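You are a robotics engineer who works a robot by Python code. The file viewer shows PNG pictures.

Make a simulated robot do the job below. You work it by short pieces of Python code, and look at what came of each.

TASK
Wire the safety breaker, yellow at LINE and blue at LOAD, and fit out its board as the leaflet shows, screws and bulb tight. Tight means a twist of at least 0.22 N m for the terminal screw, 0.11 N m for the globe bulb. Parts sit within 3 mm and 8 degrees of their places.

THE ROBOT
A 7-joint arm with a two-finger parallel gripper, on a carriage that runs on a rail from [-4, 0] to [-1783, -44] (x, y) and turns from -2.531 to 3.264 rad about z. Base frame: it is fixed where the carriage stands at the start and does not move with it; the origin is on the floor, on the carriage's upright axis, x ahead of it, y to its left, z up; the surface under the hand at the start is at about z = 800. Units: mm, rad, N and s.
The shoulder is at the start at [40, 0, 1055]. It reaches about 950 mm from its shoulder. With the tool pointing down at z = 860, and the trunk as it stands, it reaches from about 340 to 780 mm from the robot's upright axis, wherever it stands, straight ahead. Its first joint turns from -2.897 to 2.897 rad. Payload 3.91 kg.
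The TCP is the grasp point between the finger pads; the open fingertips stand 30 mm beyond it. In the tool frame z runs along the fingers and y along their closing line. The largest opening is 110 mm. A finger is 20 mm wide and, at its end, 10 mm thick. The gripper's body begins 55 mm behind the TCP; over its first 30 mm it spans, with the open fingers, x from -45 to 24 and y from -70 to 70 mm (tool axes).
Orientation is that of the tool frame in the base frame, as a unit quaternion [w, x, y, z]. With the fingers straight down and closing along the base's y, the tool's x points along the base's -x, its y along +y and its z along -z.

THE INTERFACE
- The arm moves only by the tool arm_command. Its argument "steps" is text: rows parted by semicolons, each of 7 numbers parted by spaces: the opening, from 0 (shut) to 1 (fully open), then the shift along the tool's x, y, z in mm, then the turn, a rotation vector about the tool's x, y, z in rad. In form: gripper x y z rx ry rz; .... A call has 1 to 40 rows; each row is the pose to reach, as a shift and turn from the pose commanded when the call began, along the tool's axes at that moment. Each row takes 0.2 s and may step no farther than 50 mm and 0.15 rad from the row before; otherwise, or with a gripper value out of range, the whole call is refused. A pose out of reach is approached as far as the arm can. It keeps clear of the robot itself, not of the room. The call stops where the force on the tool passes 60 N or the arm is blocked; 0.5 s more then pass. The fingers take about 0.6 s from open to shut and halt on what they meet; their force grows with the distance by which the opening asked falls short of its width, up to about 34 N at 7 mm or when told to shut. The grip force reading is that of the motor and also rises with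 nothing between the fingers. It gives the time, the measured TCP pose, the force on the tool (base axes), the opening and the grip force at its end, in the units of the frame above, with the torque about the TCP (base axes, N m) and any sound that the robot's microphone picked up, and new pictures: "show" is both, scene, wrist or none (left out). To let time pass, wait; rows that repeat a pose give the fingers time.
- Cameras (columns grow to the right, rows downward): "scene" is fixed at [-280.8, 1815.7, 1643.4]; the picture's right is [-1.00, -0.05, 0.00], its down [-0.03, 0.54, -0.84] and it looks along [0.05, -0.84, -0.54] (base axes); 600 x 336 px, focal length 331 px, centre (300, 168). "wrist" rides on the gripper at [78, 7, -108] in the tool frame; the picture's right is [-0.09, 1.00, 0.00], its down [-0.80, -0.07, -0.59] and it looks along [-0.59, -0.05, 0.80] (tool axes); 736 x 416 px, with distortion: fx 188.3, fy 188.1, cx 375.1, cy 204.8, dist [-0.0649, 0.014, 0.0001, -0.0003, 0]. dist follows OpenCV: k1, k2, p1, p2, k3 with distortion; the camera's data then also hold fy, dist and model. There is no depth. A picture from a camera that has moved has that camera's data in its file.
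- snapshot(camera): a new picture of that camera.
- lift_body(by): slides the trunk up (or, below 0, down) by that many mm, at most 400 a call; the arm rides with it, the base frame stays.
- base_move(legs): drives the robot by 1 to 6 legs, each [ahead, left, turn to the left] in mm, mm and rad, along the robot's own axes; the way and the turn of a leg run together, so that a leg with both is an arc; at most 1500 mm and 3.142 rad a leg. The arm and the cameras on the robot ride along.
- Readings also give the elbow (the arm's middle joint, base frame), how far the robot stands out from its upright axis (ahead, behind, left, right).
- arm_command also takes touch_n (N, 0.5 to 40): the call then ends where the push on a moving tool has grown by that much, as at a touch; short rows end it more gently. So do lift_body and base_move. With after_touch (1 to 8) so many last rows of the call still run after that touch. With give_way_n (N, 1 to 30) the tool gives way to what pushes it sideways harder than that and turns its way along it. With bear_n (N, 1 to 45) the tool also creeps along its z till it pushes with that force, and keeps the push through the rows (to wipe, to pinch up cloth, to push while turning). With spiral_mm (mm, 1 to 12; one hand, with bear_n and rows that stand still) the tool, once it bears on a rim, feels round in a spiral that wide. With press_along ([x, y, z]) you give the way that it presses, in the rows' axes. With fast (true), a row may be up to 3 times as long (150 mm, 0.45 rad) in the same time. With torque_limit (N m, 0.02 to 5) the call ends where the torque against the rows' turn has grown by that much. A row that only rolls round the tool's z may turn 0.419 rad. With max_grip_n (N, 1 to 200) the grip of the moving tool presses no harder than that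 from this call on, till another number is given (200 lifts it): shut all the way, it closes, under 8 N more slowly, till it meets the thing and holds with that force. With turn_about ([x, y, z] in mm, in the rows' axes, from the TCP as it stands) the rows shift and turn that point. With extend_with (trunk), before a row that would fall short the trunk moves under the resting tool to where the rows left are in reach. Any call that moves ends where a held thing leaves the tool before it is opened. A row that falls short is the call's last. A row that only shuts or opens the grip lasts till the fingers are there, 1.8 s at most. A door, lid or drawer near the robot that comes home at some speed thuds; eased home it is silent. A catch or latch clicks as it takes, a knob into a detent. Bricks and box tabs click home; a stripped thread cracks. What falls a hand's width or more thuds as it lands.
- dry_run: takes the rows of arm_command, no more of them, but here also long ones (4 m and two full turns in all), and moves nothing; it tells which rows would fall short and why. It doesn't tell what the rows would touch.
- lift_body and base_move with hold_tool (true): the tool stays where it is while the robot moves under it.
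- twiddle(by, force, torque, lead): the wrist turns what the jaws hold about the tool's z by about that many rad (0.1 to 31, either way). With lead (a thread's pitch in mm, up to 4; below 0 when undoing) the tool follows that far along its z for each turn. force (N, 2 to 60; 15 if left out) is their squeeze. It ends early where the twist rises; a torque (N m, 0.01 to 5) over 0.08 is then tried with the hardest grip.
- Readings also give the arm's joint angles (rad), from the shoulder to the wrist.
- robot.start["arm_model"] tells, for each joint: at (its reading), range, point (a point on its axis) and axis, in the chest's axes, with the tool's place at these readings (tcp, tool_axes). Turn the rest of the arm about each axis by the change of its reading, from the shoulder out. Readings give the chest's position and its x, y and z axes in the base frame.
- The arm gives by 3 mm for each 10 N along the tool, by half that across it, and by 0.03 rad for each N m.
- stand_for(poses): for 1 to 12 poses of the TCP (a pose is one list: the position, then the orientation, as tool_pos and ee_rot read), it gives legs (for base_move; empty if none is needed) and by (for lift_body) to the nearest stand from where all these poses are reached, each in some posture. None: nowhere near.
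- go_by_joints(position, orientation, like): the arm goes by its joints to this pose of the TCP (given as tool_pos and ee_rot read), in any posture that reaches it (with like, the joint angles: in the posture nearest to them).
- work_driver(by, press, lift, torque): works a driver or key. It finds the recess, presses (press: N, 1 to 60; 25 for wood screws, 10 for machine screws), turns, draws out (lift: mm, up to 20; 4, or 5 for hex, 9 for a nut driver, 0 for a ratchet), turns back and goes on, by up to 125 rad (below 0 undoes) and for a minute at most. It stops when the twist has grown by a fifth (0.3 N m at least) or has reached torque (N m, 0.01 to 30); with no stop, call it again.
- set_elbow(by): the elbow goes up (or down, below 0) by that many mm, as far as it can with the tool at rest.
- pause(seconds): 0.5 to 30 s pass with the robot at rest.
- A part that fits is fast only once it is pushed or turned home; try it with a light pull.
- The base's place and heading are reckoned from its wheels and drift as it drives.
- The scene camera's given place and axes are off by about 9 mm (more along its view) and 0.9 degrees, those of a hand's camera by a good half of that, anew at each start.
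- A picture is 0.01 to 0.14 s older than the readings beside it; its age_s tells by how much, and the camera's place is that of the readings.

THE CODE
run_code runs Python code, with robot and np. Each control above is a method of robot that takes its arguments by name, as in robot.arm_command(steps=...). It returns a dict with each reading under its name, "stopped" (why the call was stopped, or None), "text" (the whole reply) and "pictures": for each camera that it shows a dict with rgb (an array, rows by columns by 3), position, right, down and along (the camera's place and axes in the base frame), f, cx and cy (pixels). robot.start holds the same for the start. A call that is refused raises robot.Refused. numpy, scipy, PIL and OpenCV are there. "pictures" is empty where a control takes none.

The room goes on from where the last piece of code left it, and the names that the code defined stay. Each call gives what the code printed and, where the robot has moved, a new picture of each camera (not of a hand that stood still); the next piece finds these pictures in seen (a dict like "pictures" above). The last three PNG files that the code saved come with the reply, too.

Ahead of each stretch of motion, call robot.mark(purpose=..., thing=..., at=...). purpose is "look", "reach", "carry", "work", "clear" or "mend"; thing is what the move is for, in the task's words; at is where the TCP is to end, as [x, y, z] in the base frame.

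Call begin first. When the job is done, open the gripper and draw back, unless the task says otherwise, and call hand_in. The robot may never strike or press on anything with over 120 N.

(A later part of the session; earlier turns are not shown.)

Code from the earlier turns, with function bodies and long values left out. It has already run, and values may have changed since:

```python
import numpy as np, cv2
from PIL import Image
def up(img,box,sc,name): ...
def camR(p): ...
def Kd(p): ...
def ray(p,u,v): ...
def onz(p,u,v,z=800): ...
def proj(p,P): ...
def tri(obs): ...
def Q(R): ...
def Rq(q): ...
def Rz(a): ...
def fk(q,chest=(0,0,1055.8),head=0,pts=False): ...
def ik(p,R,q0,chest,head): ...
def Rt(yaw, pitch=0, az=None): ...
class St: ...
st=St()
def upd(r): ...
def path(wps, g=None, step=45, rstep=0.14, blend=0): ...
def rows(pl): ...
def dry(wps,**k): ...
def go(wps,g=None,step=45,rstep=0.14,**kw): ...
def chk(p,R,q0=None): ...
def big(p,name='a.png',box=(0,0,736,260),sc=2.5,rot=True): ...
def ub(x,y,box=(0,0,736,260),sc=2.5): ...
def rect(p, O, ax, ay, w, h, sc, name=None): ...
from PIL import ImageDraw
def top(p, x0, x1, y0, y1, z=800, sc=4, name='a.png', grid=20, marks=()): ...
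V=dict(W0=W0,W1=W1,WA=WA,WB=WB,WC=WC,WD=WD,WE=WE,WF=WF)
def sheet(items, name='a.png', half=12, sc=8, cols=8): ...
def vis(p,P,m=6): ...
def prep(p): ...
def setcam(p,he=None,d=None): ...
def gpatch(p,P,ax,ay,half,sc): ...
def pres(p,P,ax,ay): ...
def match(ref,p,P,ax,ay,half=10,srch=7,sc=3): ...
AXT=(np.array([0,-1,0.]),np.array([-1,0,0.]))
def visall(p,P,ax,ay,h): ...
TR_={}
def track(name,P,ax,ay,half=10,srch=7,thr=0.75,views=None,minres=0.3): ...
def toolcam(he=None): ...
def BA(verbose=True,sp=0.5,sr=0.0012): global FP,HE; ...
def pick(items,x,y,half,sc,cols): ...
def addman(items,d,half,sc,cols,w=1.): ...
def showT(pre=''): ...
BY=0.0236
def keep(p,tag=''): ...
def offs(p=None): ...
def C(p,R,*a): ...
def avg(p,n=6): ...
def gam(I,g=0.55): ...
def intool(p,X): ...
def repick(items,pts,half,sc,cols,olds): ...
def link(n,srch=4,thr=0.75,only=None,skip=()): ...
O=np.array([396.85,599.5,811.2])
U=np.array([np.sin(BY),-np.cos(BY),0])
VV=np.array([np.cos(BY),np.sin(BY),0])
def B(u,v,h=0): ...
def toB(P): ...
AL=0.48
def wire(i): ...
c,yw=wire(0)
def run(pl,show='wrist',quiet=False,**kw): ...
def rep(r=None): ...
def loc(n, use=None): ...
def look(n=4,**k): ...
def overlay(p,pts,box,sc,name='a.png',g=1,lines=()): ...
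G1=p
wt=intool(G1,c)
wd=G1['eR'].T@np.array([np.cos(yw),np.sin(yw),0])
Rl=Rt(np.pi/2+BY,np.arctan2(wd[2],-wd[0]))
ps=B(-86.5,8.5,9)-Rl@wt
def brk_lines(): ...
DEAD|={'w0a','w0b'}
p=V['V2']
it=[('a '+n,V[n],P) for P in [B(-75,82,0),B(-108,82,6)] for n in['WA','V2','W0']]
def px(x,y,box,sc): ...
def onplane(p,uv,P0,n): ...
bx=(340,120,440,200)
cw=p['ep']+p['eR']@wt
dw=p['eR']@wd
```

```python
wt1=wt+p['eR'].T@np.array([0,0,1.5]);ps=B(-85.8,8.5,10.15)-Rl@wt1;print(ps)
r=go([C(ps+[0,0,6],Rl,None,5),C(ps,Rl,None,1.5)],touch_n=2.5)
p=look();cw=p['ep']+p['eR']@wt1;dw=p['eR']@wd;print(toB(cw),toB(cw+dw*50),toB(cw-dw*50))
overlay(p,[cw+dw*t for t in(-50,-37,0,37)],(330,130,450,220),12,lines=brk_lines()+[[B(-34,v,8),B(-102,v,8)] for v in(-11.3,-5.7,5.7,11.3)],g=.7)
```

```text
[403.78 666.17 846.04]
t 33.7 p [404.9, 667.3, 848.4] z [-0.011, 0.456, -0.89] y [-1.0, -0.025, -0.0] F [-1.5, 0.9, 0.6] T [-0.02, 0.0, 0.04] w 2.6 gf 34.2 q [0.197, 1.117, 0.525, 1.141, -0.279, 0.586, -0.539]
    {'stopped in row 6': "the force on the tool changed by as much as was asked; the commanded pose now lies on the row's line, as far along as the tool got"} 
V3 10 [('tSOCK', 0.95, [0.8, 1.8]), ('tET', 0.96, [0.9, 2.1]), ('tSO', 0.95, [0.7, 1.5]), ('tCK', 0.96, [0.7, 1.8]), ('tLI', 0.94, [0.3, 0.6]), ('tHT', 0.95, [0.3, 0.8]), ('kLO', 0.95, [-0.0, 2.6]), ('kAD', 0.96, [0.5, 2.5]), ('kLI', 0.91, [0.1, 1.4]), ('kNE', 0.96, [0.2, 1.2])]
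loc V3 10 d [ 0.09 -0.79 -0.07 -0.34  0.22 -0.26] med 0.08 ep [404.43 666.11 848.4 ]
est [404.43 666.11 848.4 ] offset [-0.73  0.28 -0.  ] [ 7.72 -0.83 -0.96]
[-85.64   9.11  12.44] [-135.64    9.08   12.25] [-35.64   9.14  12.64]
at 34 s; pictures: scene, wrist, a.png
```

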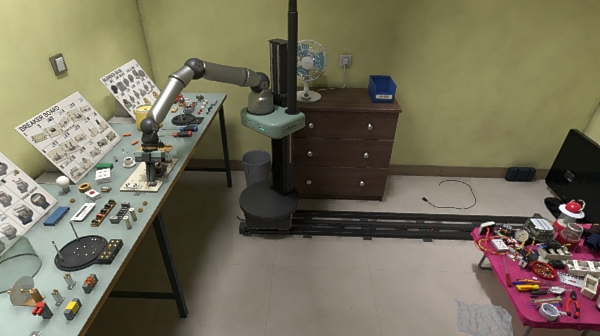

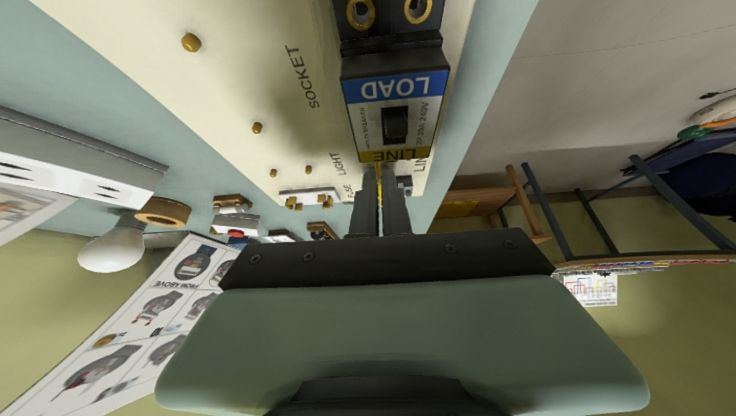

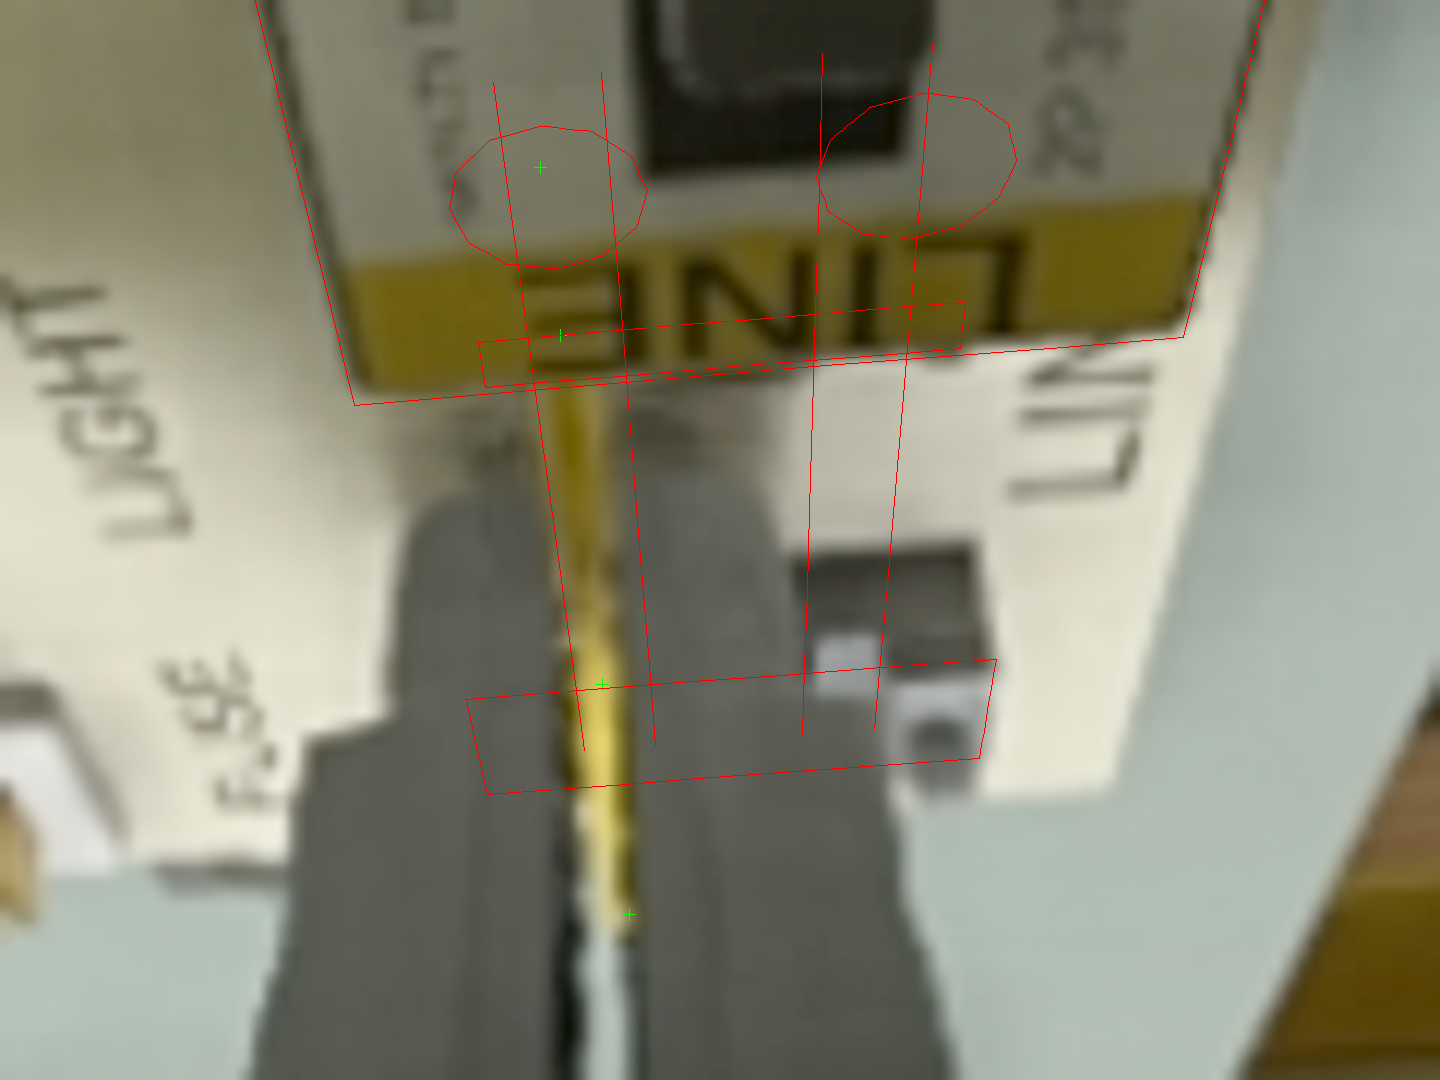

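```python
r=go([(st.cp-0.8*VV,None),(st.cp-0.8*VV-[0,0,2.3],None,None,0.8),(st.cp-0.8*VV-[0,0,2.3],None),(st.cp-0.8*VV-[0,0,2.3],None)],touch_n=4)
def wstat(p,wt,wd):
    cw=p['ep']+p['eR']@wt;dw=p['eR']@wd;print('wire c',toB(cw),'ends',toB(cw+dw*50),toB(cw-dw*50));return cw,dw
p=look();cw,dw=wstat(p,wt1,wd)
overlay(p,[cw+dw*t for t in(-50,-37,0,37)],(330,130,450,220),12,lines=brk_lines()+[[B(-34,v,8),B(-102,v,8)] for v in(-11.3,-5.7,5.7,11.3)],g=.7)
```

```text
t 35.1 p [404.3, 667.8, 846.0] z [-0.013, 0.457, -0.889] y [-1.0, -0.025, 0.001] F [-3.2, -0.7, 2.7] T [0.07, 0.03, 0.06] w 2.6 gf 34.0 q [0.199, 1.119, 0.527, 1.141, -0.278, 0.585, -0.541]
    {'mean force': [-2.17, -0.54, 2.49]} 
V4 10 [('tSOCK', 0.93, [-0.3, 0.3]), ('tET', 0.95, [-0.3, 0.6]), ('tSO', 0.95, [-0.4, 0.1]), ('tCK', 0.93, [-0.3, 0.3]), ('tLI', 0.95, [-0.5, -0.5]), ('tHT', 0.93, [-0.5, -0.4]), ('kLO', 0.95, [-2.6, -0.0]), ('kAD', 0.93, [-1.8, -0.2]), ('kLI', 0.88, [-1.6, -0.8]), ('kNE', 0.95, [-1.5, -1.0])]
loc V4 10 d [-0.53 -0.55  0.92 -0.66  0.3  -0.38] med 0.1 ep [404.21 666.12 847.4 ]
est [404.21 666.12 847.4 ] offset [-1.31  0.26 -1.3 ] [ 6.15 -1.21 -1.47]
wire c [-85.68   8.87  11.47] ends [-135.68    8.81   11.35] [-35.68   8.93  11.59]
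at 35 s; pictures: scene, wrist, a.png
```

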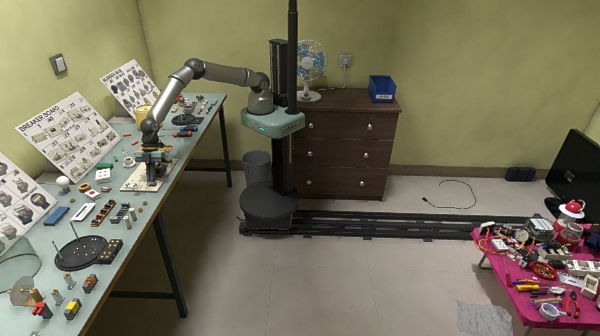

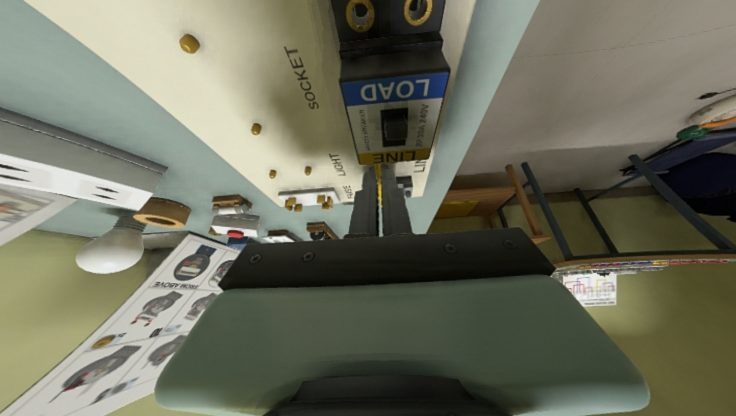

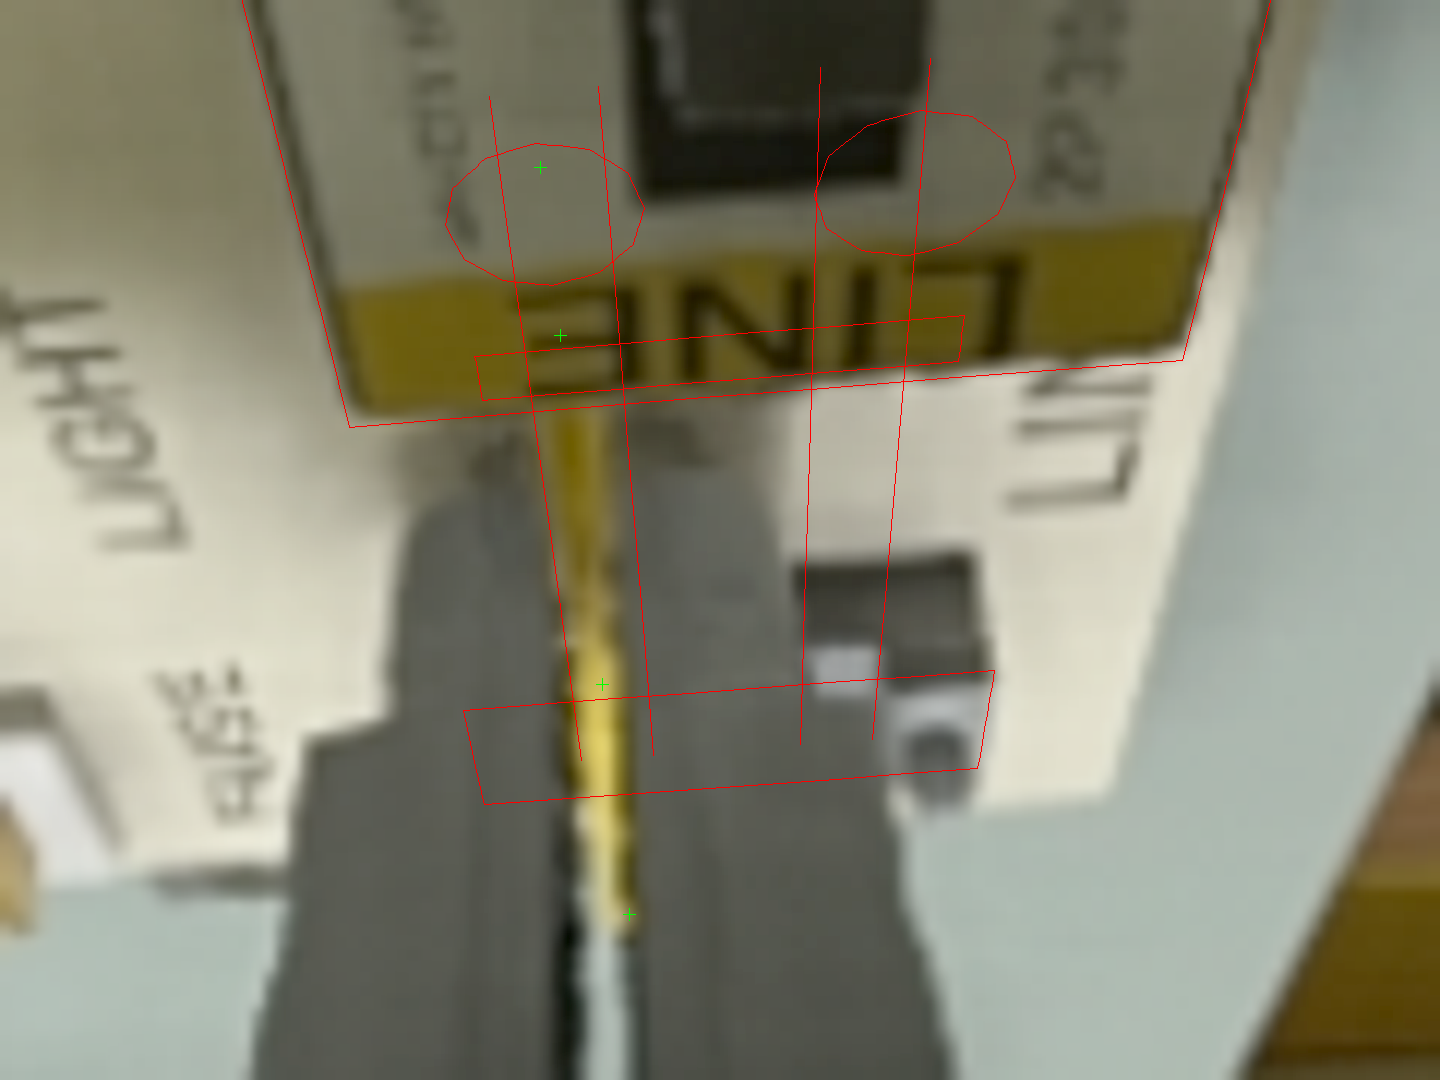

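```python
robot.mark(purpose='work',thing='yellow wire',at=(ps+13*U).tolist())
c0=st.cp.copy();a=c0-0.6*VV+0.7*U
r=go([(a,None),(a,None),(a,None),(a,None)])
p=look();cw,dw=wstat(p,wt1,wd)
```

```text
t 36.0 p [404.7, 665.0, 847.0] z [-0.011, 0.456, -0.89] y [-1.0, -0.025, -0.0] F [-0.6, -1.9, 1.5] T [-0.03, 0.04, 0.05] w 2.6 gf 34.1 q [0.199, 1.117, 0.524, 1.147, -0.279, 0.581, -0.539]
    {'mean force': [-0.99, -1.12, 1.8]} 
V5 10 [('tSOCK', 0.93, [-0.6, -0.3]), ('tET', 0.94, [-0.6, -0.3]), ('tSO', 0.93, [-0.5, -0.4]), ('tCK', 0.94, [-0.6, -0.3]), ('tLI', 0.96, [-0.5, -0.3]), ('tHT', 0.93, [-0.5, -0.5]), ('kLO', 0.93, [-1.6, -1.4]), ('kAD', 0.94, [-1.3, -1.4]), ('kLI', 0.87, [-1.0, -1.1]), ('kNE', 0.95, [-1.0, -1.3])]
loc V5 10 d [-0.36 -0.01  0.58 -1.38  0.78 -0.6 ] med 0.13 ep [404.17 664.78 846.72]
est [404.17 664.78 846.72] offset [-1.86  0.88 -0.62] [ 7.49 -0.73 -0.18]
wire c [-84.31   8.84  10.77] ends [-134.31    8.84   10.58] [-34.31   8.83  10.95]
at 36 s; pictures: scene, wrist
```

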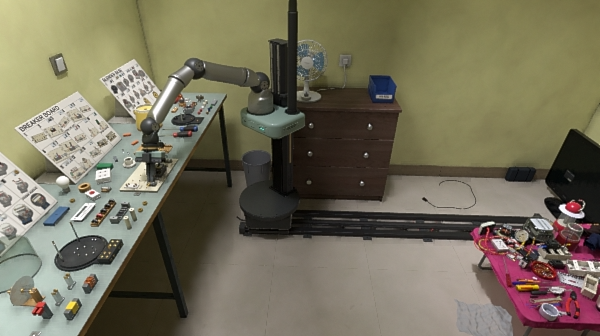

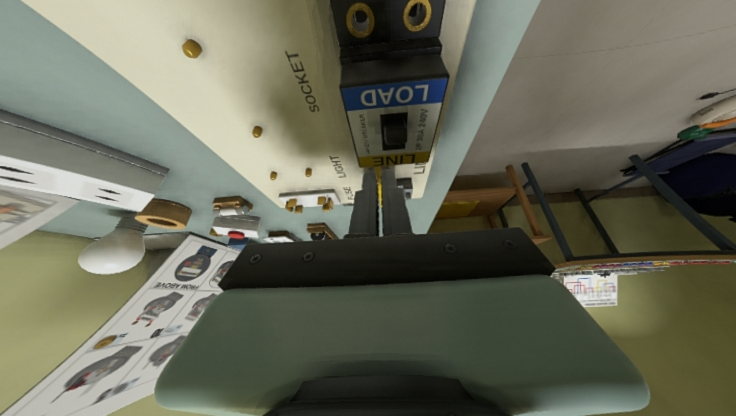

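```python
a=st.cp-0.3*VV
r=go([(a+2*U,None,None,1),(a+14*U,None,None,1.5)],touch_n=6)
p=look();cw,dw=wstat(p,wt1,wd)
```

```text
t 38.6 p [404.1, 655.8, 846.5] z [-0.008, 0.461, -0.887] y [-1.0, -0.023, -0.003] F [1.2, 5.5, 1.8] T [0.15, -0.03, -0.02] w 2.6 gf 33.8 q [0.225, 1.093, 0.529, 1.206, -0.278, 0.55, -0.545]
V6 12 [('tSOCK', 0.94, [1.7, 1.2]), ('s1', 0.98, [3.8, 0.3]), ('s2', 0.97, [4.0, 0.4]), ('tET', 0.96, [1.9, 1.6]), ('tSO', 0.98, [1.4, 0.9]), ('tCK', 0.95, [1.6, 1.3]), ('tLI', 0.91, [0.5, 0.0]), ('tHT', 0.94, [0.7, -0.0]), ('kLO', 0.93, [0.1, 0.4]), ('kAD', 0.95, [1.0, 0.3]), ('kLI', 0.85, [0.2, -0.6]), ('kNE', 0.94, [0.5, -0.9])]
loc V6 12 d [ 0.25 -1.24  0.97 -2.23  2.38  0.95] med 0.25 ep [404.33 653.62 846.94]
est [404.33 653.62 846.94] offset [-1.98 -1.96 -0.84] [ 4.74 -0.5  -1.1 ]
wire c [-73.22   8.72  11.03] ends [-123.22    8.68   10.98] [-23.22   8.76  11.08]
at 39 s; pictures: scene, wrist
```

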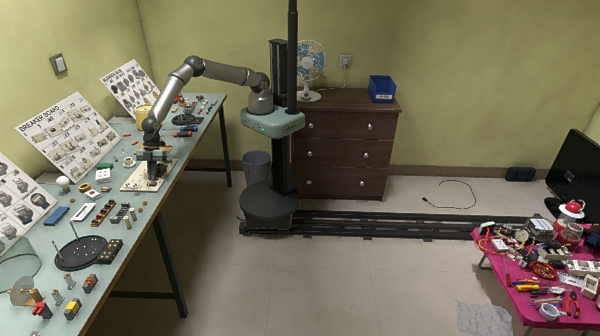

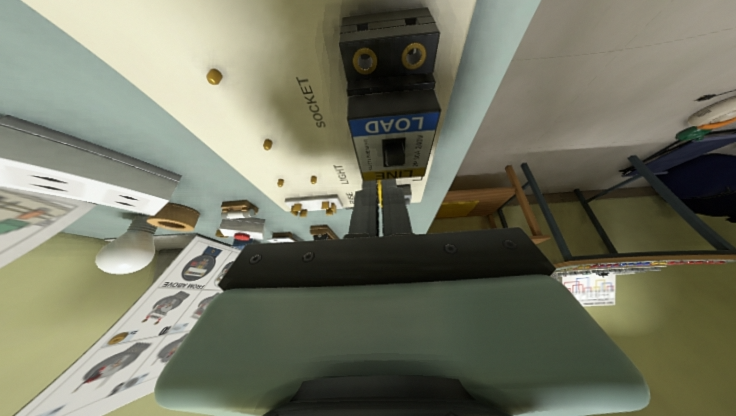

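```python
for k in('s1','s2'): TR_[k]['obs'].pop('V6',None)
loc('V6');wstat(p,wt1,wd)
_visall=visall
def visall(p,P,ax,ay,h):
    d=np.array(P)-p['position'];n=np.cross(ax,ay)
    return abs(d@n)/np.linalg.norm(d)>0.42 and _visall(p,P,ax,ay,h)
robot.mark(purpose='clear',thing='yellow wire',at=[404,670,900])
a=st.cp-1.5*U
go([(a,None,0.09),(a+[0,2,20],None,0.09,15),((404,690,915),Rt(np.pi/2+BY,0.33),0.4)])
p=look()
top(p,360,440,620,740,z=821.8,sc=12,marks=[B(u,8.5,10) for u in(-34,-36.5,-110.5,-123.5)]);
```

```text
loc V6 10 d [ 0.32 -1.32  1.09 -1.94  1.43 -0.67] med 0.2 ep [404.39 653.53 847.05]
wire c [-73.14   8.84  11.15] ends [-123.14    8.88   11.12] [-23.14   8.79  11.19]
t 40.1 p [406.0, 691.4, 913.5] z [-0.005, 0.314, -0.949] y [-1.0, -0.023, -0.002] F [0.2, 0.6, -0.7] T [0.05, 0.02, -0.02] w 44.0 gf 0.1 q [0.063, 1.134, 0.466, 0.817, -0.288, 0.974, -0.487]
V7 10 [('c_fl', 0.98, [-0.0, -0.2]), ('s1', 0.99, [0.9, -0.2]), ('s2', 0.99, [0.9, -0.2]), ('tSO', 0.93, [0.1, -0.1]), ('tLI', 0.96, [-0.1, -0.5]), ('tHT', 0.96, [-0.1, -0.5]), ('tFU', 0.89, [-0.3, -0.7]), ('kLI', 0.93, [-0.5, 0.0]), ('kNE', 0.91, [-0.3, 1.7])]
loc V7 10 d [-0.19 -0.24  0.77  0.79 -0.06  0.39] med 0.2 ep [405.95 690.17 914.04]
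est [405.95 690.17 914.04] offset [-1.95 -0.17  0.96] [ 8.38  2.46 -0.19]
at 40 s; pictures: scene, wrist, a.png
```

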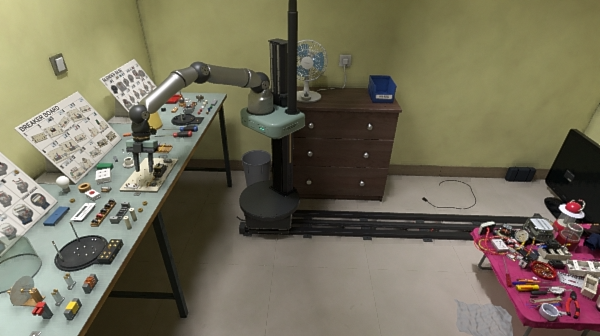

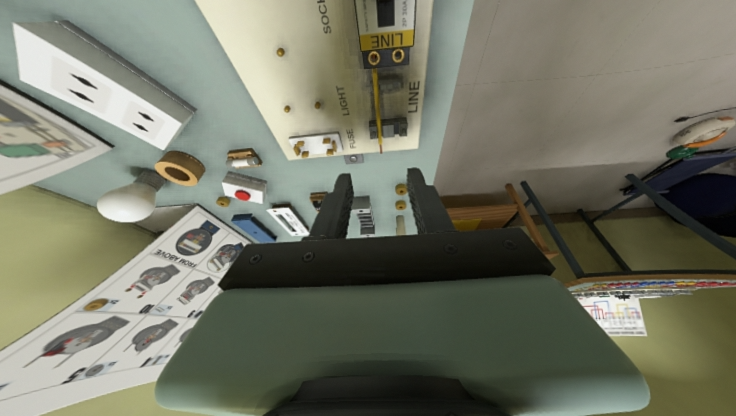

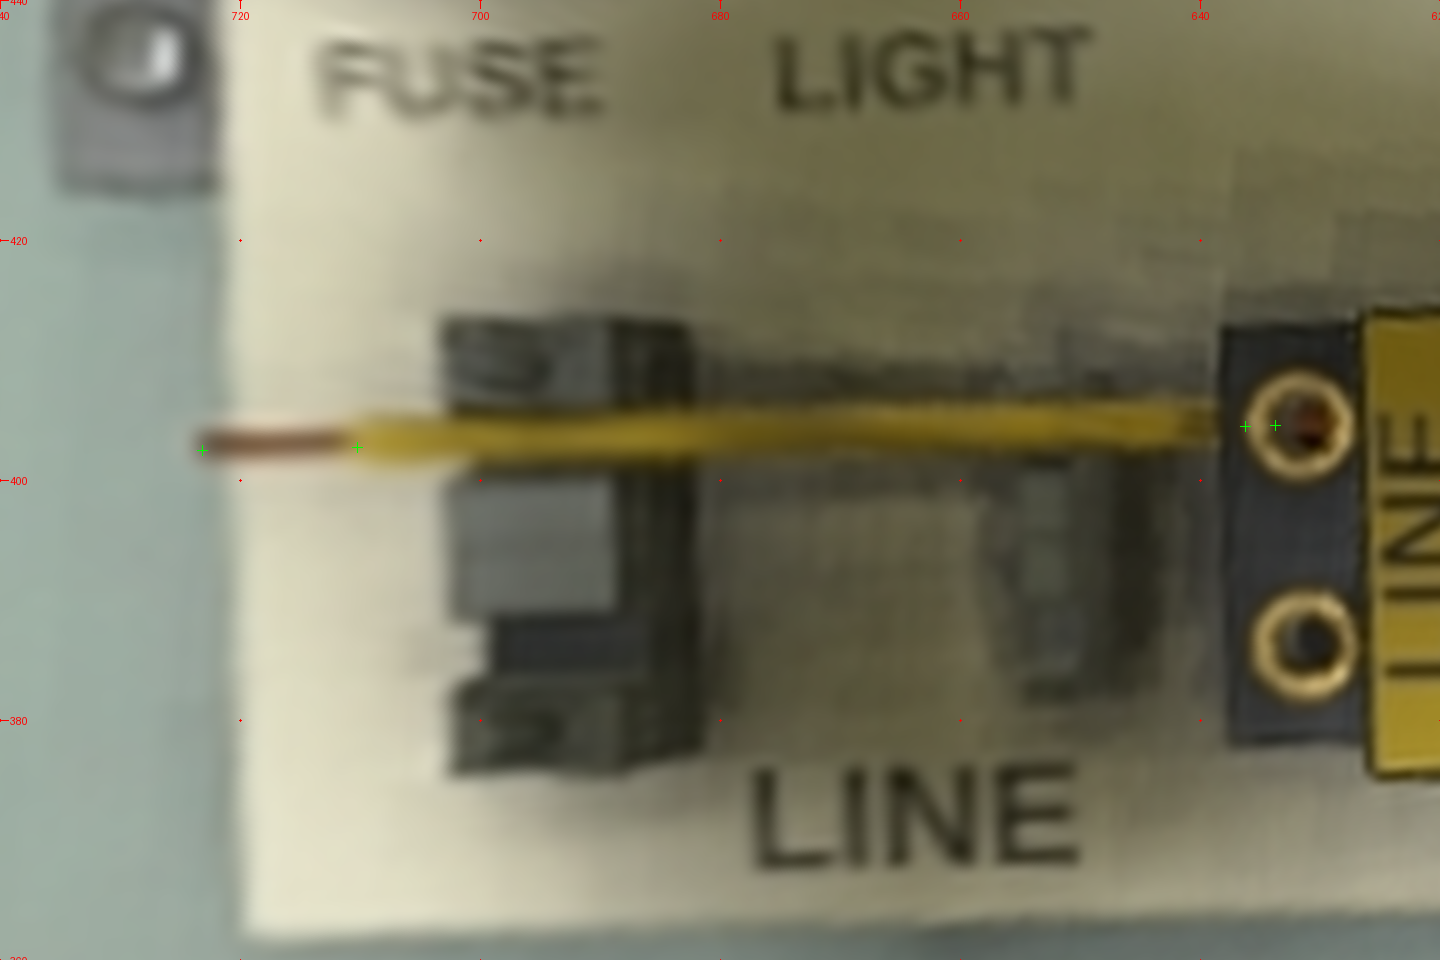

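```python
def fix(P,R,tol=0.5,g=None,**k):
    e=np.array(P)-st.W['ep'];print('err',e)
    if np.abs(e).max()>tol: go([C(P,R,g,5)],quiet=True,**k);return True
    return False
wc_t=np.array([10,0,30])+Rt(np.pi/2,AL).T@np.array([0,12.8,3.9]);print(wc_t)
c,yw=wire(1);Rw=Rt(yw,AL);pw=c-Rw@wc_t;print(pw)
robot.mark(purpose='reach',thing='yellow wire',at=pw.tolist())
go([((440,520,925),Rt(1.59,0.4),0.14),(pw+[-3,10,55],Rw,0.14),(pw+[-3,0,14],Rw,0.14,25)])
p=look()
go([C(pw,Rw,0.14,8)]);p=look();print(pw-p['ep'])
overlay(p,[c+np.array([np.cos(yw),np.sin(yw),0])*t for t in(-50,-37,0)],(300,100,460,220),9)
```

```text
[-3.15  0.   32.45]
[482.27 353.42 842.63]
t 42.6 p [481.6, 353.3, 858.8] z [-0.007, 0.458, -0.889] y [-1.0, -0.022, -0.004] F [0.8, 0.2, 0.1] T [-0.02, -0.03, -0.04] w 14.8 gf 0.1 q [0.949, 0.857, 0.705, 1.824, -0.183, 0.412, -1.037]
V8 22 [('h2', 0.86, [-0.3, 0.6]), ('h3', 0.97, [-0.4, 0.7]), ('h4', 0.96, [-0.4, 0.8])]
loc V8 22 d [-0.28 -0.25 -0.39 -0.44  1.69  0.03] med 0.24 ep [481.96 352.34 858.16]
est [481.96 352.34 858.16] offset [-2.69  1.08 -1.53] [ 5.88  0.05 -2.2 ]
t 43.4 p [481.9, 355.5, 842.2] z [-0.008, 0.464, -0.886] y [-1.0, -0.024, -0.003] F [0.7, 0.1, -0.6] T [-0.03, -0.01, 0.04] w 14.8 gf 0.1 q [0.942, 0.89, 0.695, 1.82, -0.19, 0.38, -1.044]
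V9 16 [('h3', 0.97, [0.2, 0.1]), ('h4', 0.97, [0.3, 0.2])]
loc V9 16 d [ 0.16 -0.08 -0.11 -0.27  0.38  0.44] med 0.12 ep [481.94 354.47 842.39]
est [481.94 354.47 842.39] offset [-2.36  0.03 -1.29] [ 3.09  1.08 -4.76]
[ 0.33 -1.05  0.24]
at 43 s; pictures: scene, wrist, a.png
```

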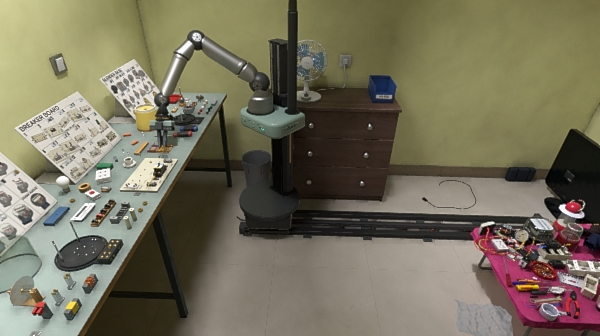

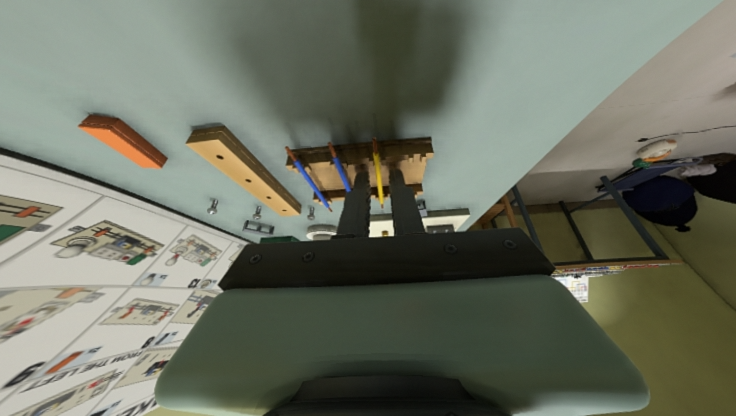

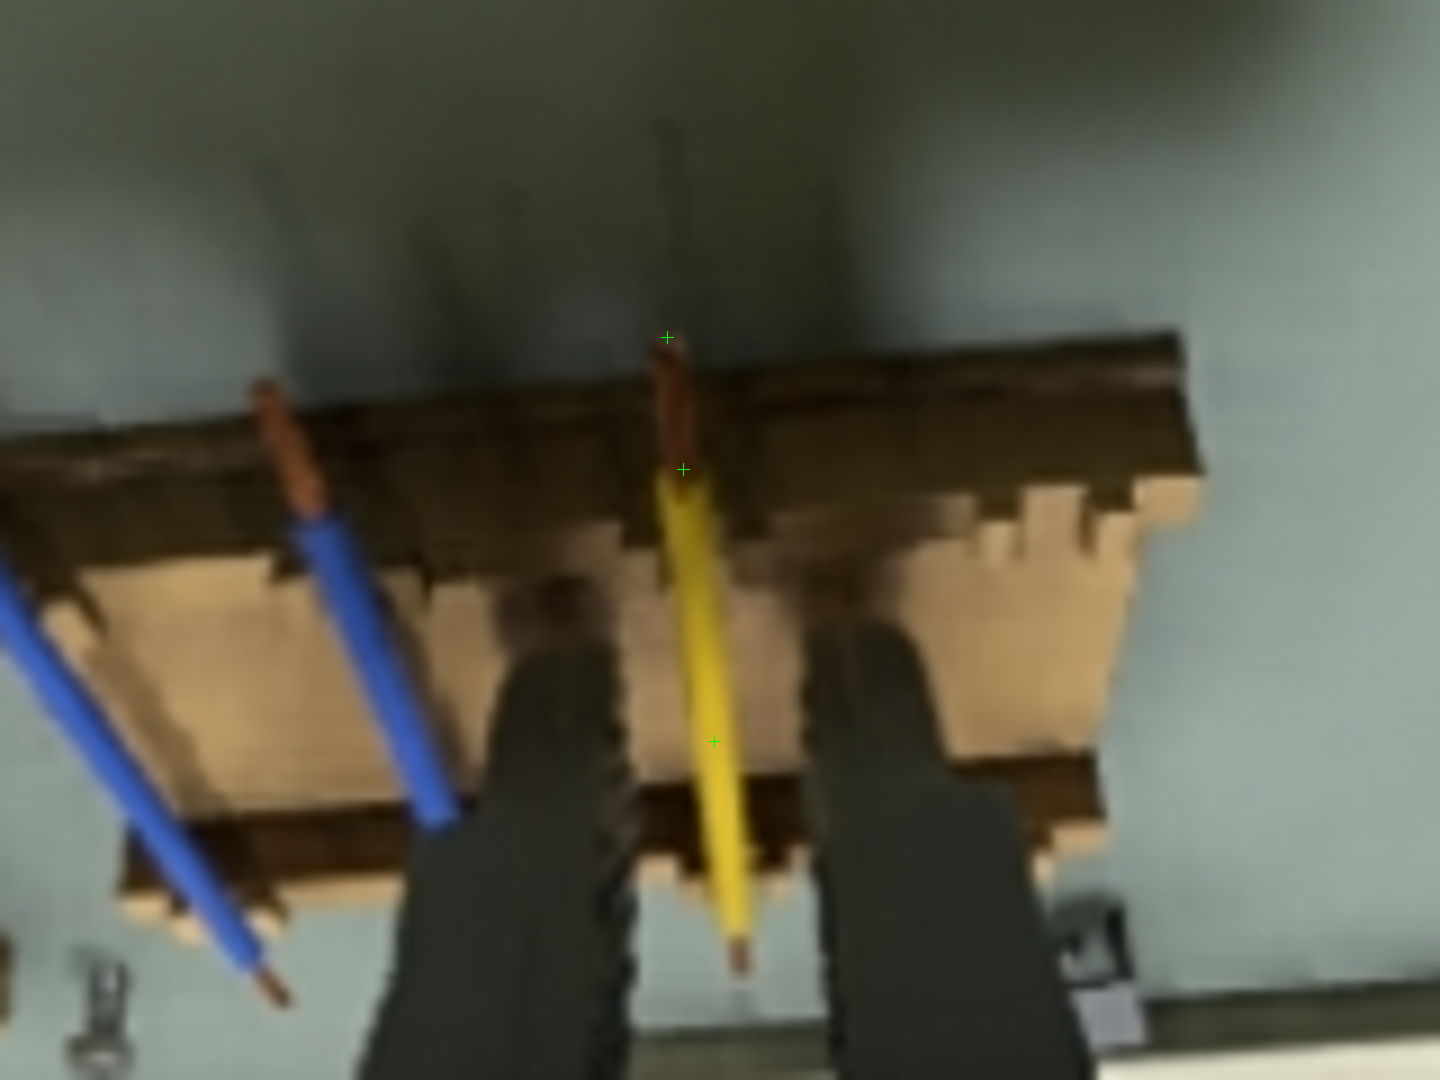

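```python
DEAD|={'w1a','w1b'}
go([(st.cp+[0,-1,0],None,0.0)]);G2=look()
wt=intool(G2,c+[0,0,0.5]);wt[1]=0;wd=G2['eR'].T@np.array([np.cos(yw),np.sin(yw),0]);wd[1]=0;print(wt,wd)
Rl=Rt(np.pi/2+BY,np.arctan2(wd[2],-wd[0]));ps=B(-85.8,-8.5,10.15)-Rl@wt
robot.mark(purpose='carry',thing='yellow wire',at=ps.tolist())
go([(st.cp+[0,0,15],None,None,15),(st.cp+[-5,30,62],None),((400,600,905),Rl),(ps+[-2,0,45],Rl),(ps+[-2,0,12],Rl,None,20)])
p=look();cw,dw=wstat(p,wt,wd)
overlay(p,[cw+dw*t for t in(-50,-37,0,37)],(320,120,440,220),11,lines=brk_lines()+[[B(-34,v,8),B(-102,v,8)] for v in(-11.3,-5.7,5.7,11.3)],g=.7)
```

```text
t 44.0 p [481.7, 353.9, 842.4] z [-0.008, 0.464, -0.886] y [-1.0, -0.024, -0.003] F [-0.1, -0.1, 0.2] T [-0.04, 0.01, 0.01] w 2.4 gf 34.3 q [0.944, 0.89, 0.695, 1.824, -0.192, 0.38, -1.045]
V10 17 [('h3', 0.96, [-0.4, -1.2]), ('h4', 0.96, [-0.2, -1.3])]
loc V10 17 d [0.05 0.58 0.64 0.32 0.34 0.05] med 0.16 ep [482.07 353.16 842.44]
est [482.07 353.16 842.44] offset [-2.48  0.34 -1.34] [ 3.35  0.88 -4.43]
[-3.62  0.   31.97] [-0.89  0.    0.46]
t 47.0 p [387.2, 666.7, 860.3] z [-0.013, 0.46, -0.888] y [-1.0, -0.026, 0.001] F [0.2, 0.1, -0.6] T [0.01, -0.01, 0.03] w 2.4 gf 33.9 q [0.159, 1.056, 0.468, 1.203, -0.194, 0.555, -0.555]
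V11 11 [('tSOCK', 0.92, [-1.0, -1.4]), ('tET', 0.95, [-1.0, -1.4]), ('tSO', 0.92, [-0.9, -1.4]), ('tCK', 0.96, [-1.0, -1.3]), ('tLI', 0.9, [-0.6, -1.1]), ('tHT', 0.88, [-0.6, -1.1]), ('tFU', 0.83, [-0.6, -1.2]), ('kLO', 0.9, [-1.8, -2.4]), ('kAD', 0.95, [-1.5, -2.3]), ('kLI', 0.91, [-1.4, -2.2]), ('kNE', 0.94, [-0.9, -2.1])]
loc V11 11 d [-0.54  0.29  1.08  0.13  0.71 -0.39] med 0.12 ep [386.61 666.93 861.16]
est [386.61 666.93 861.16] offset [-1.86  0.11 -0.72] [ 4.66 -2.14 -1.58]
wire c [-85.57  -8.73  22.79] ends [-135.57   -8.81   22.56] [-35.57  -8.65  23.02]
at 47 s; pictures: scene, wrist, a.png
```

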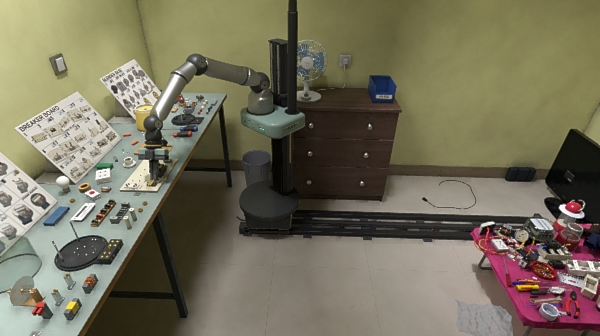

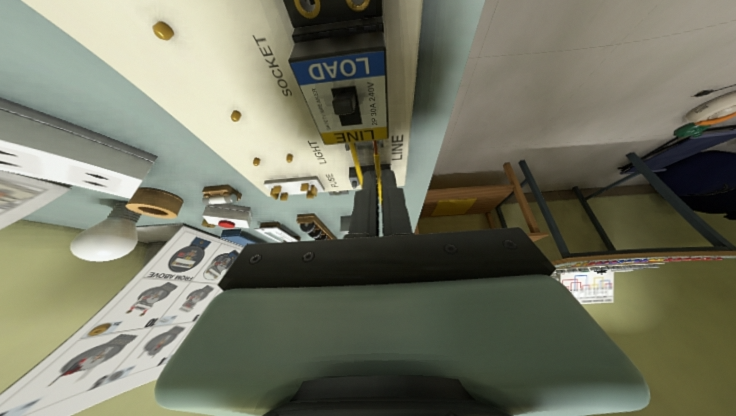

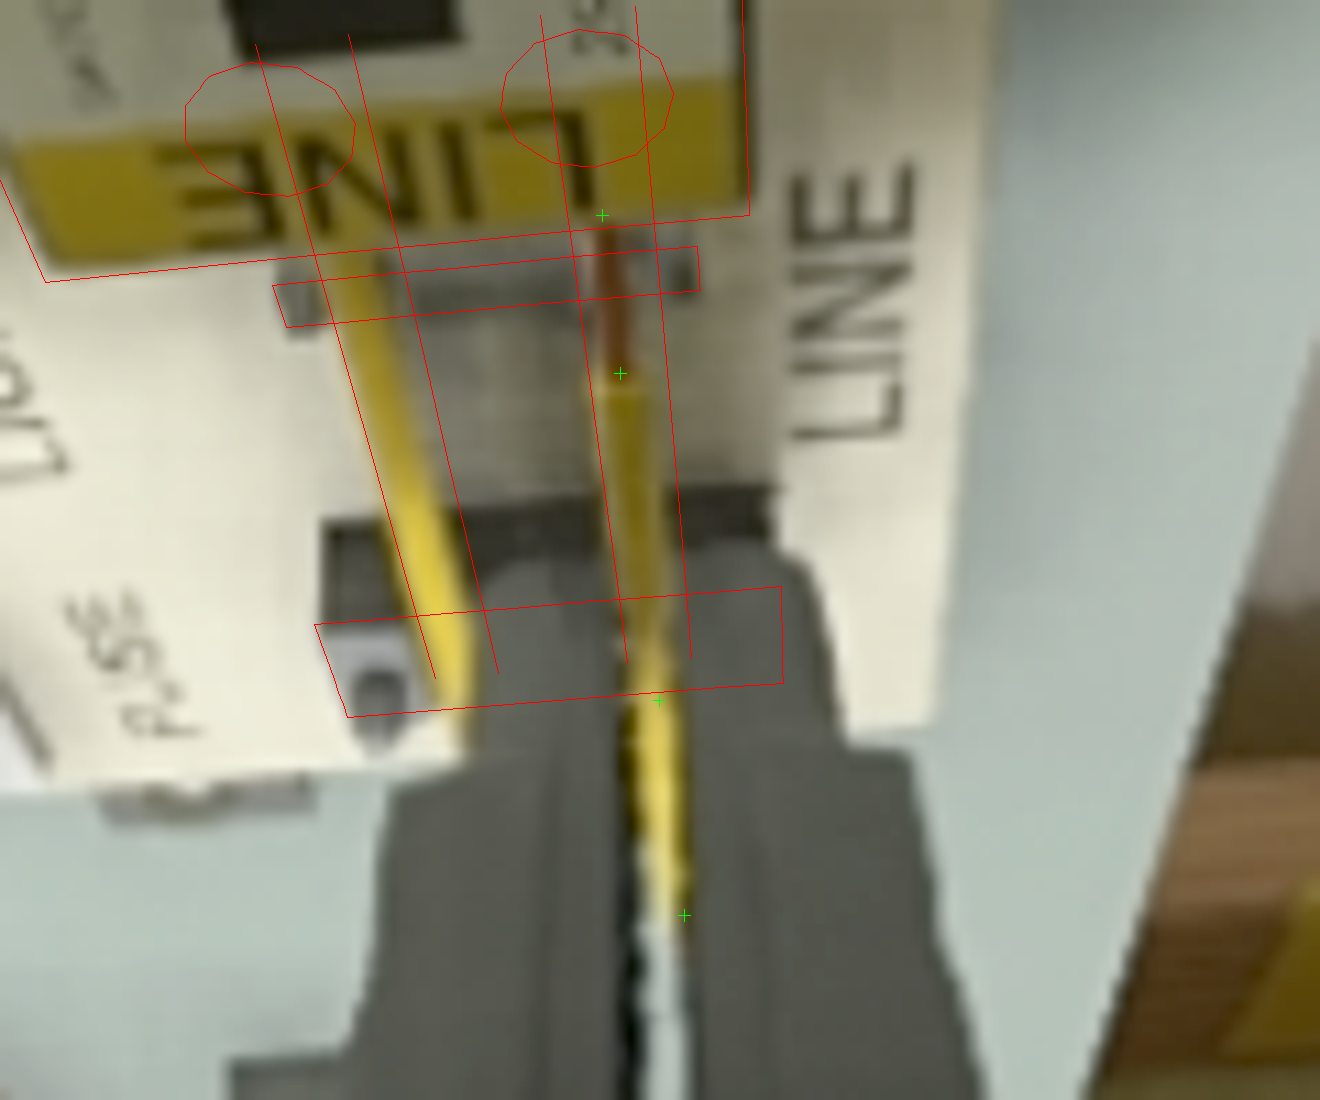

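```python
a=st.cp.copy()
r=go([(a+[0,0,-7],None,None,5),(a+[0,0,-12.6],None,None,1.5),(a+[0,0,-12.6],None),(a+[0,0,-12.6],None)],touch_n=4)
p=look();cw,dw=wstat(p,wt,wd)
```

```text
t 48.8 p [386.1, 667.1, 848.3] z [-0.013, 0.46, -0.888] y [-1.0, -0.026, 0.001] F [0.3, 0.1, 2.4] T [0.01, 0.0, -0.03] w 2.4 gf 34.0 q [0.157, 1.075, 0.464, 1.203, -0.197, 0.536, -0.56]
    {'mean force': [-0.02, -0.11, 0.86]} 
V12 8 [('tET', 0.94, [0.8, -0.3]), ('tSO', 0.78, [0.6, -0.4]), ('tCK', 0.85, [0.5, -0.3]), ('tFU', 0.81, [0.4, -0.6]), ('kLO', 0.96, [1.2, -1.1]), ('kAD', 0.96, [1.4, -1.1]), ('kLI', 0.95, [0.7, -1.0]), ('kNE', 0.85, [1.3, -1.4])]
loc V12 8 d [ 0.36 -0.03  0.56 -0.15  1.46 -0.42] med 0.2 ep [386.27 666.83 848.63]
est [386.27 666.83 848.63] offset [-1.51  0.21 -0.79] [ 4.36 -2.66 -1.77]
wire c [-85.49  -9.1   10.26] ends [-135.49   -9.19   10.05] [-35.49  -9.01  10.47]
at 49 s; pictures: scene, wrist
```

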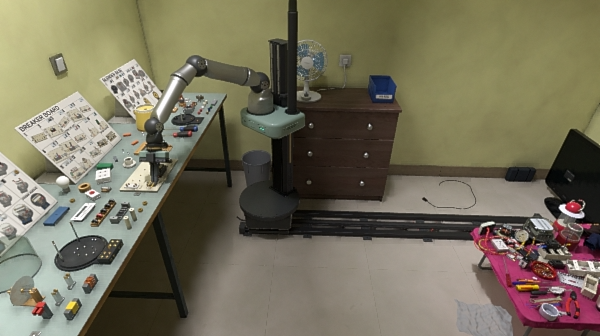

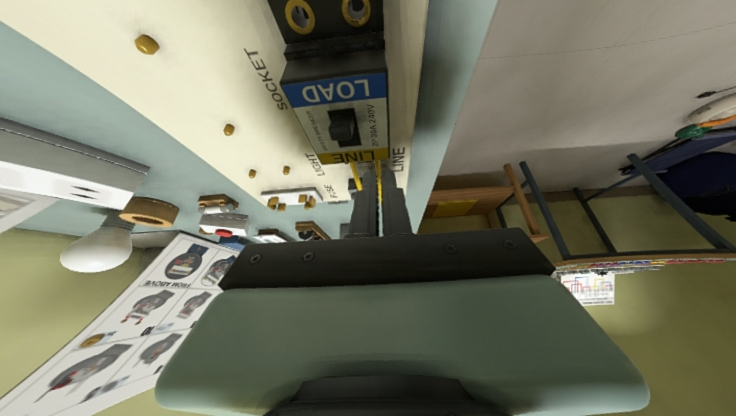

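```python
robot.mark(purpose='work',thing='yellow wire',at=(ps+13*U).tolist())
a=st.cp+0.4*VV
r=go([(a+3*U,None,None,1),(a+17*U,None,None,1.5)],touch_n=6)
p=look();cw,dw=wstat(p,wt,wd)
```

```text
t 51.0 p [386.2, 662.3, 848.0] z [-0.008, 0.464, -0.886] y [-1.0, -0.023, -0.003] F [-0.1, -0.1, 2.6] T [0.04, -0.03, 0.0] w 2.4 gf 33.8 q [0.171, 1.065, 0.468, 1.23, -0.195, 0.518, -0.565]
    {'stopped in row 8': "the force on the tool changed by as much as was asked; the commanded pose now lies on the row's line, as far along as the tool got"} 
V13 9 [('tSOCK', 0.83, [0.2, -0.1]), ('tET', 0.94, [0.4, 0.1]), ('tSO', 0.88, [0.0, -0.2]), ('tCK', 0.94, [0.2, 0.0]), ('tFU', 0.82, [-0.7, -0.9]), ('kLO', 0.94, [-0.5, -0.9]), ('kAD', 0.95, [0.3, -1.0]), ('kLI', 0.93, [-0.6, -1.2]), ('kNE', 0.88, [-0.0, -1.9])]
loc V13 9 d [-0.28 -0.48  1.1  -0.44  2.05  0.33] med 0.24 ep [386.96 661.33 848.47]
est [386.96 661.33 848.47] offset [-1.69  0.95 -0.63] [-0.4  -1.14  0.44]
wire c [-80.1   -8.45  10.19] ends [-130.1    -8.43   10.21] [-30.1   -8.47  10.17]
at 51 s; pictures: scene, wrist
```

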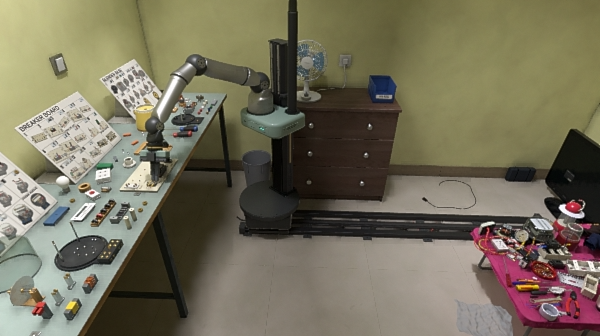

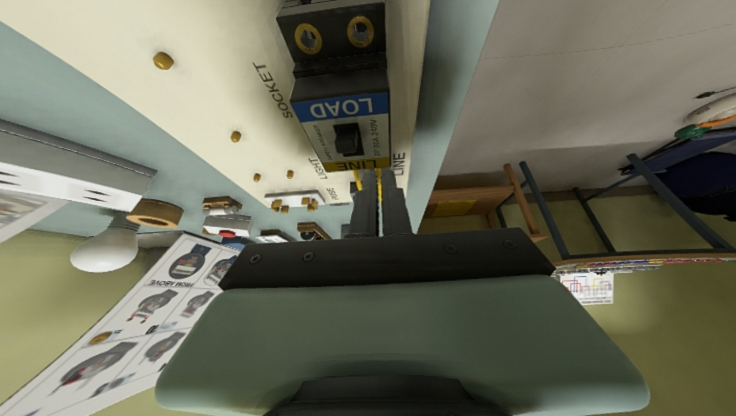

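```python
a=st.cp+[0,0,0.7]
r=go([(a,None),(a,None),(a+12*U,None,None,1.2)],touch_n=6)
p=look();cw,dw=wstat(p,wt,wd)
```

```text
t 54.0 p [388.4, 654.1, 847.4] z [-0.007, 0.463, -0.886] y [-1.0, -0.024, -0.004] F [-0.9, 1.2, 0.2] T [0.01, 0.01, 0.02] w 2.4 gf 34.3 q [0.185, 1.051, 0.471, 1.264, -0.195, 0.504, -0.572]
    {'stopped in row 12': "the force on the tool changed by as much as was asked; the commanded pose now lies on the row's line, as far along as the tool got"} 
V14 9 [('tSOCK', 0.87, [-1.6, -1.0]), ('tET', 0.95, [-1.6, -1.0]), ('tSO', 0.91, [-1.5, -1.1]), ('tCK', 0.95, [-1.5, -1.0]), ('tFU', 0.88, [-1.1, -0.9]), ('kLO', 0.91, [-2.6, -2.6]), ('kAD', 0.92, [-2.3, -2.6]), ('kLI', 0.93, [-2.1, -2.0]), ('kNE', 0.83, [-1.7, -2.8])]
loc V14 9 d [-0.94  0.16  1.15 -0.89  1.88 -0.18] med 0.26 ep [387.51 653.89 848.67]
est [387.51 653.89 848.67] offset [-2.05  0.14 -0.12] [ 0.95  0.54 -0.4 ]
wire c [-72.62  -8.05  10.36] ends [-122.62   -8.07   10.31] [-22.62  -8.03  10.41]
at 54 s; pictures: scene, wrist
```

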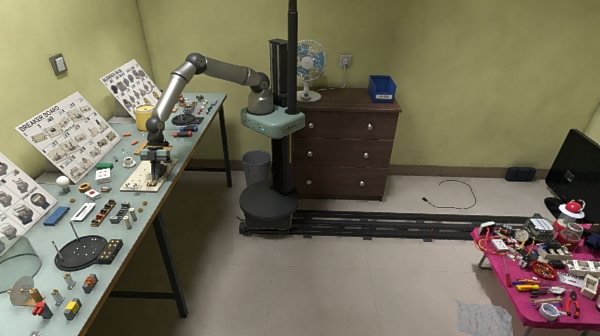

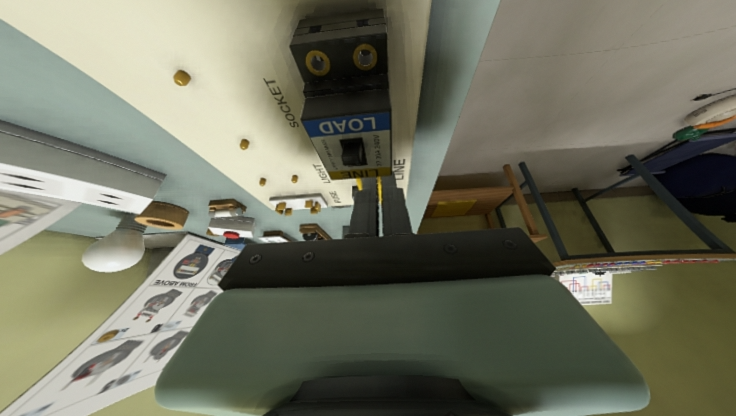

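```python
SCR=[(567,442,810),(631,431,810),(670,409,810),(655,221,810)]
def rawsheet(items,name='a.png',half=10,sc=14,cols=6,g=.8):
    w=2*half*sc;n=len(items);I=Image.new('RGB',(w*min(cols,n),w*((n+cols-1)//cols)));org=[]
    for i,(l,p,P) in enumerate(items):
        u,v=np.round(proj(p,P)).astype(int);t=gam(Image.fromarray(p['rgb']).crop((u-half,v-half,u+half,v+half)).resize((w,w),Image.BICUBIC),g)
        ImageDraw.Draw(t).text((2,2),l,fill='red');I.paste(t,((i%cols)*w,(i//cols)*w));org.append((l.split()[-1],u-half,v-half))
    I.save(name)
    def pk(x,y):
        n_,u0,v0=org[int(y//w)*cols+int(x//w)];return n_,np.array([u0+(x%w)/sc-.5,v0+(y%w)/sc-.5])
    return pk
it=[('s%d %s'%(i,n),V[n],P) for i,P in enumerate(SCR) for n in['WA','WD','WF','WG','WJ','V9'] if vis(V[n],P,2)]
pk=rawsheet(it,half=11,sc=13,cols=6)
it=[('d%d %s'%(i,n),V[n],P) for i,P in enumerate([(575,238,808),(562,152,808)]) for n in['WA','WD','WF','WG','W0'] if vis(V[n],P,2)]
rawsheet(it,'b.png',half=18,sc=12,cols=4);
```

```text
at 54 s; pictures: a.png, b.png
```

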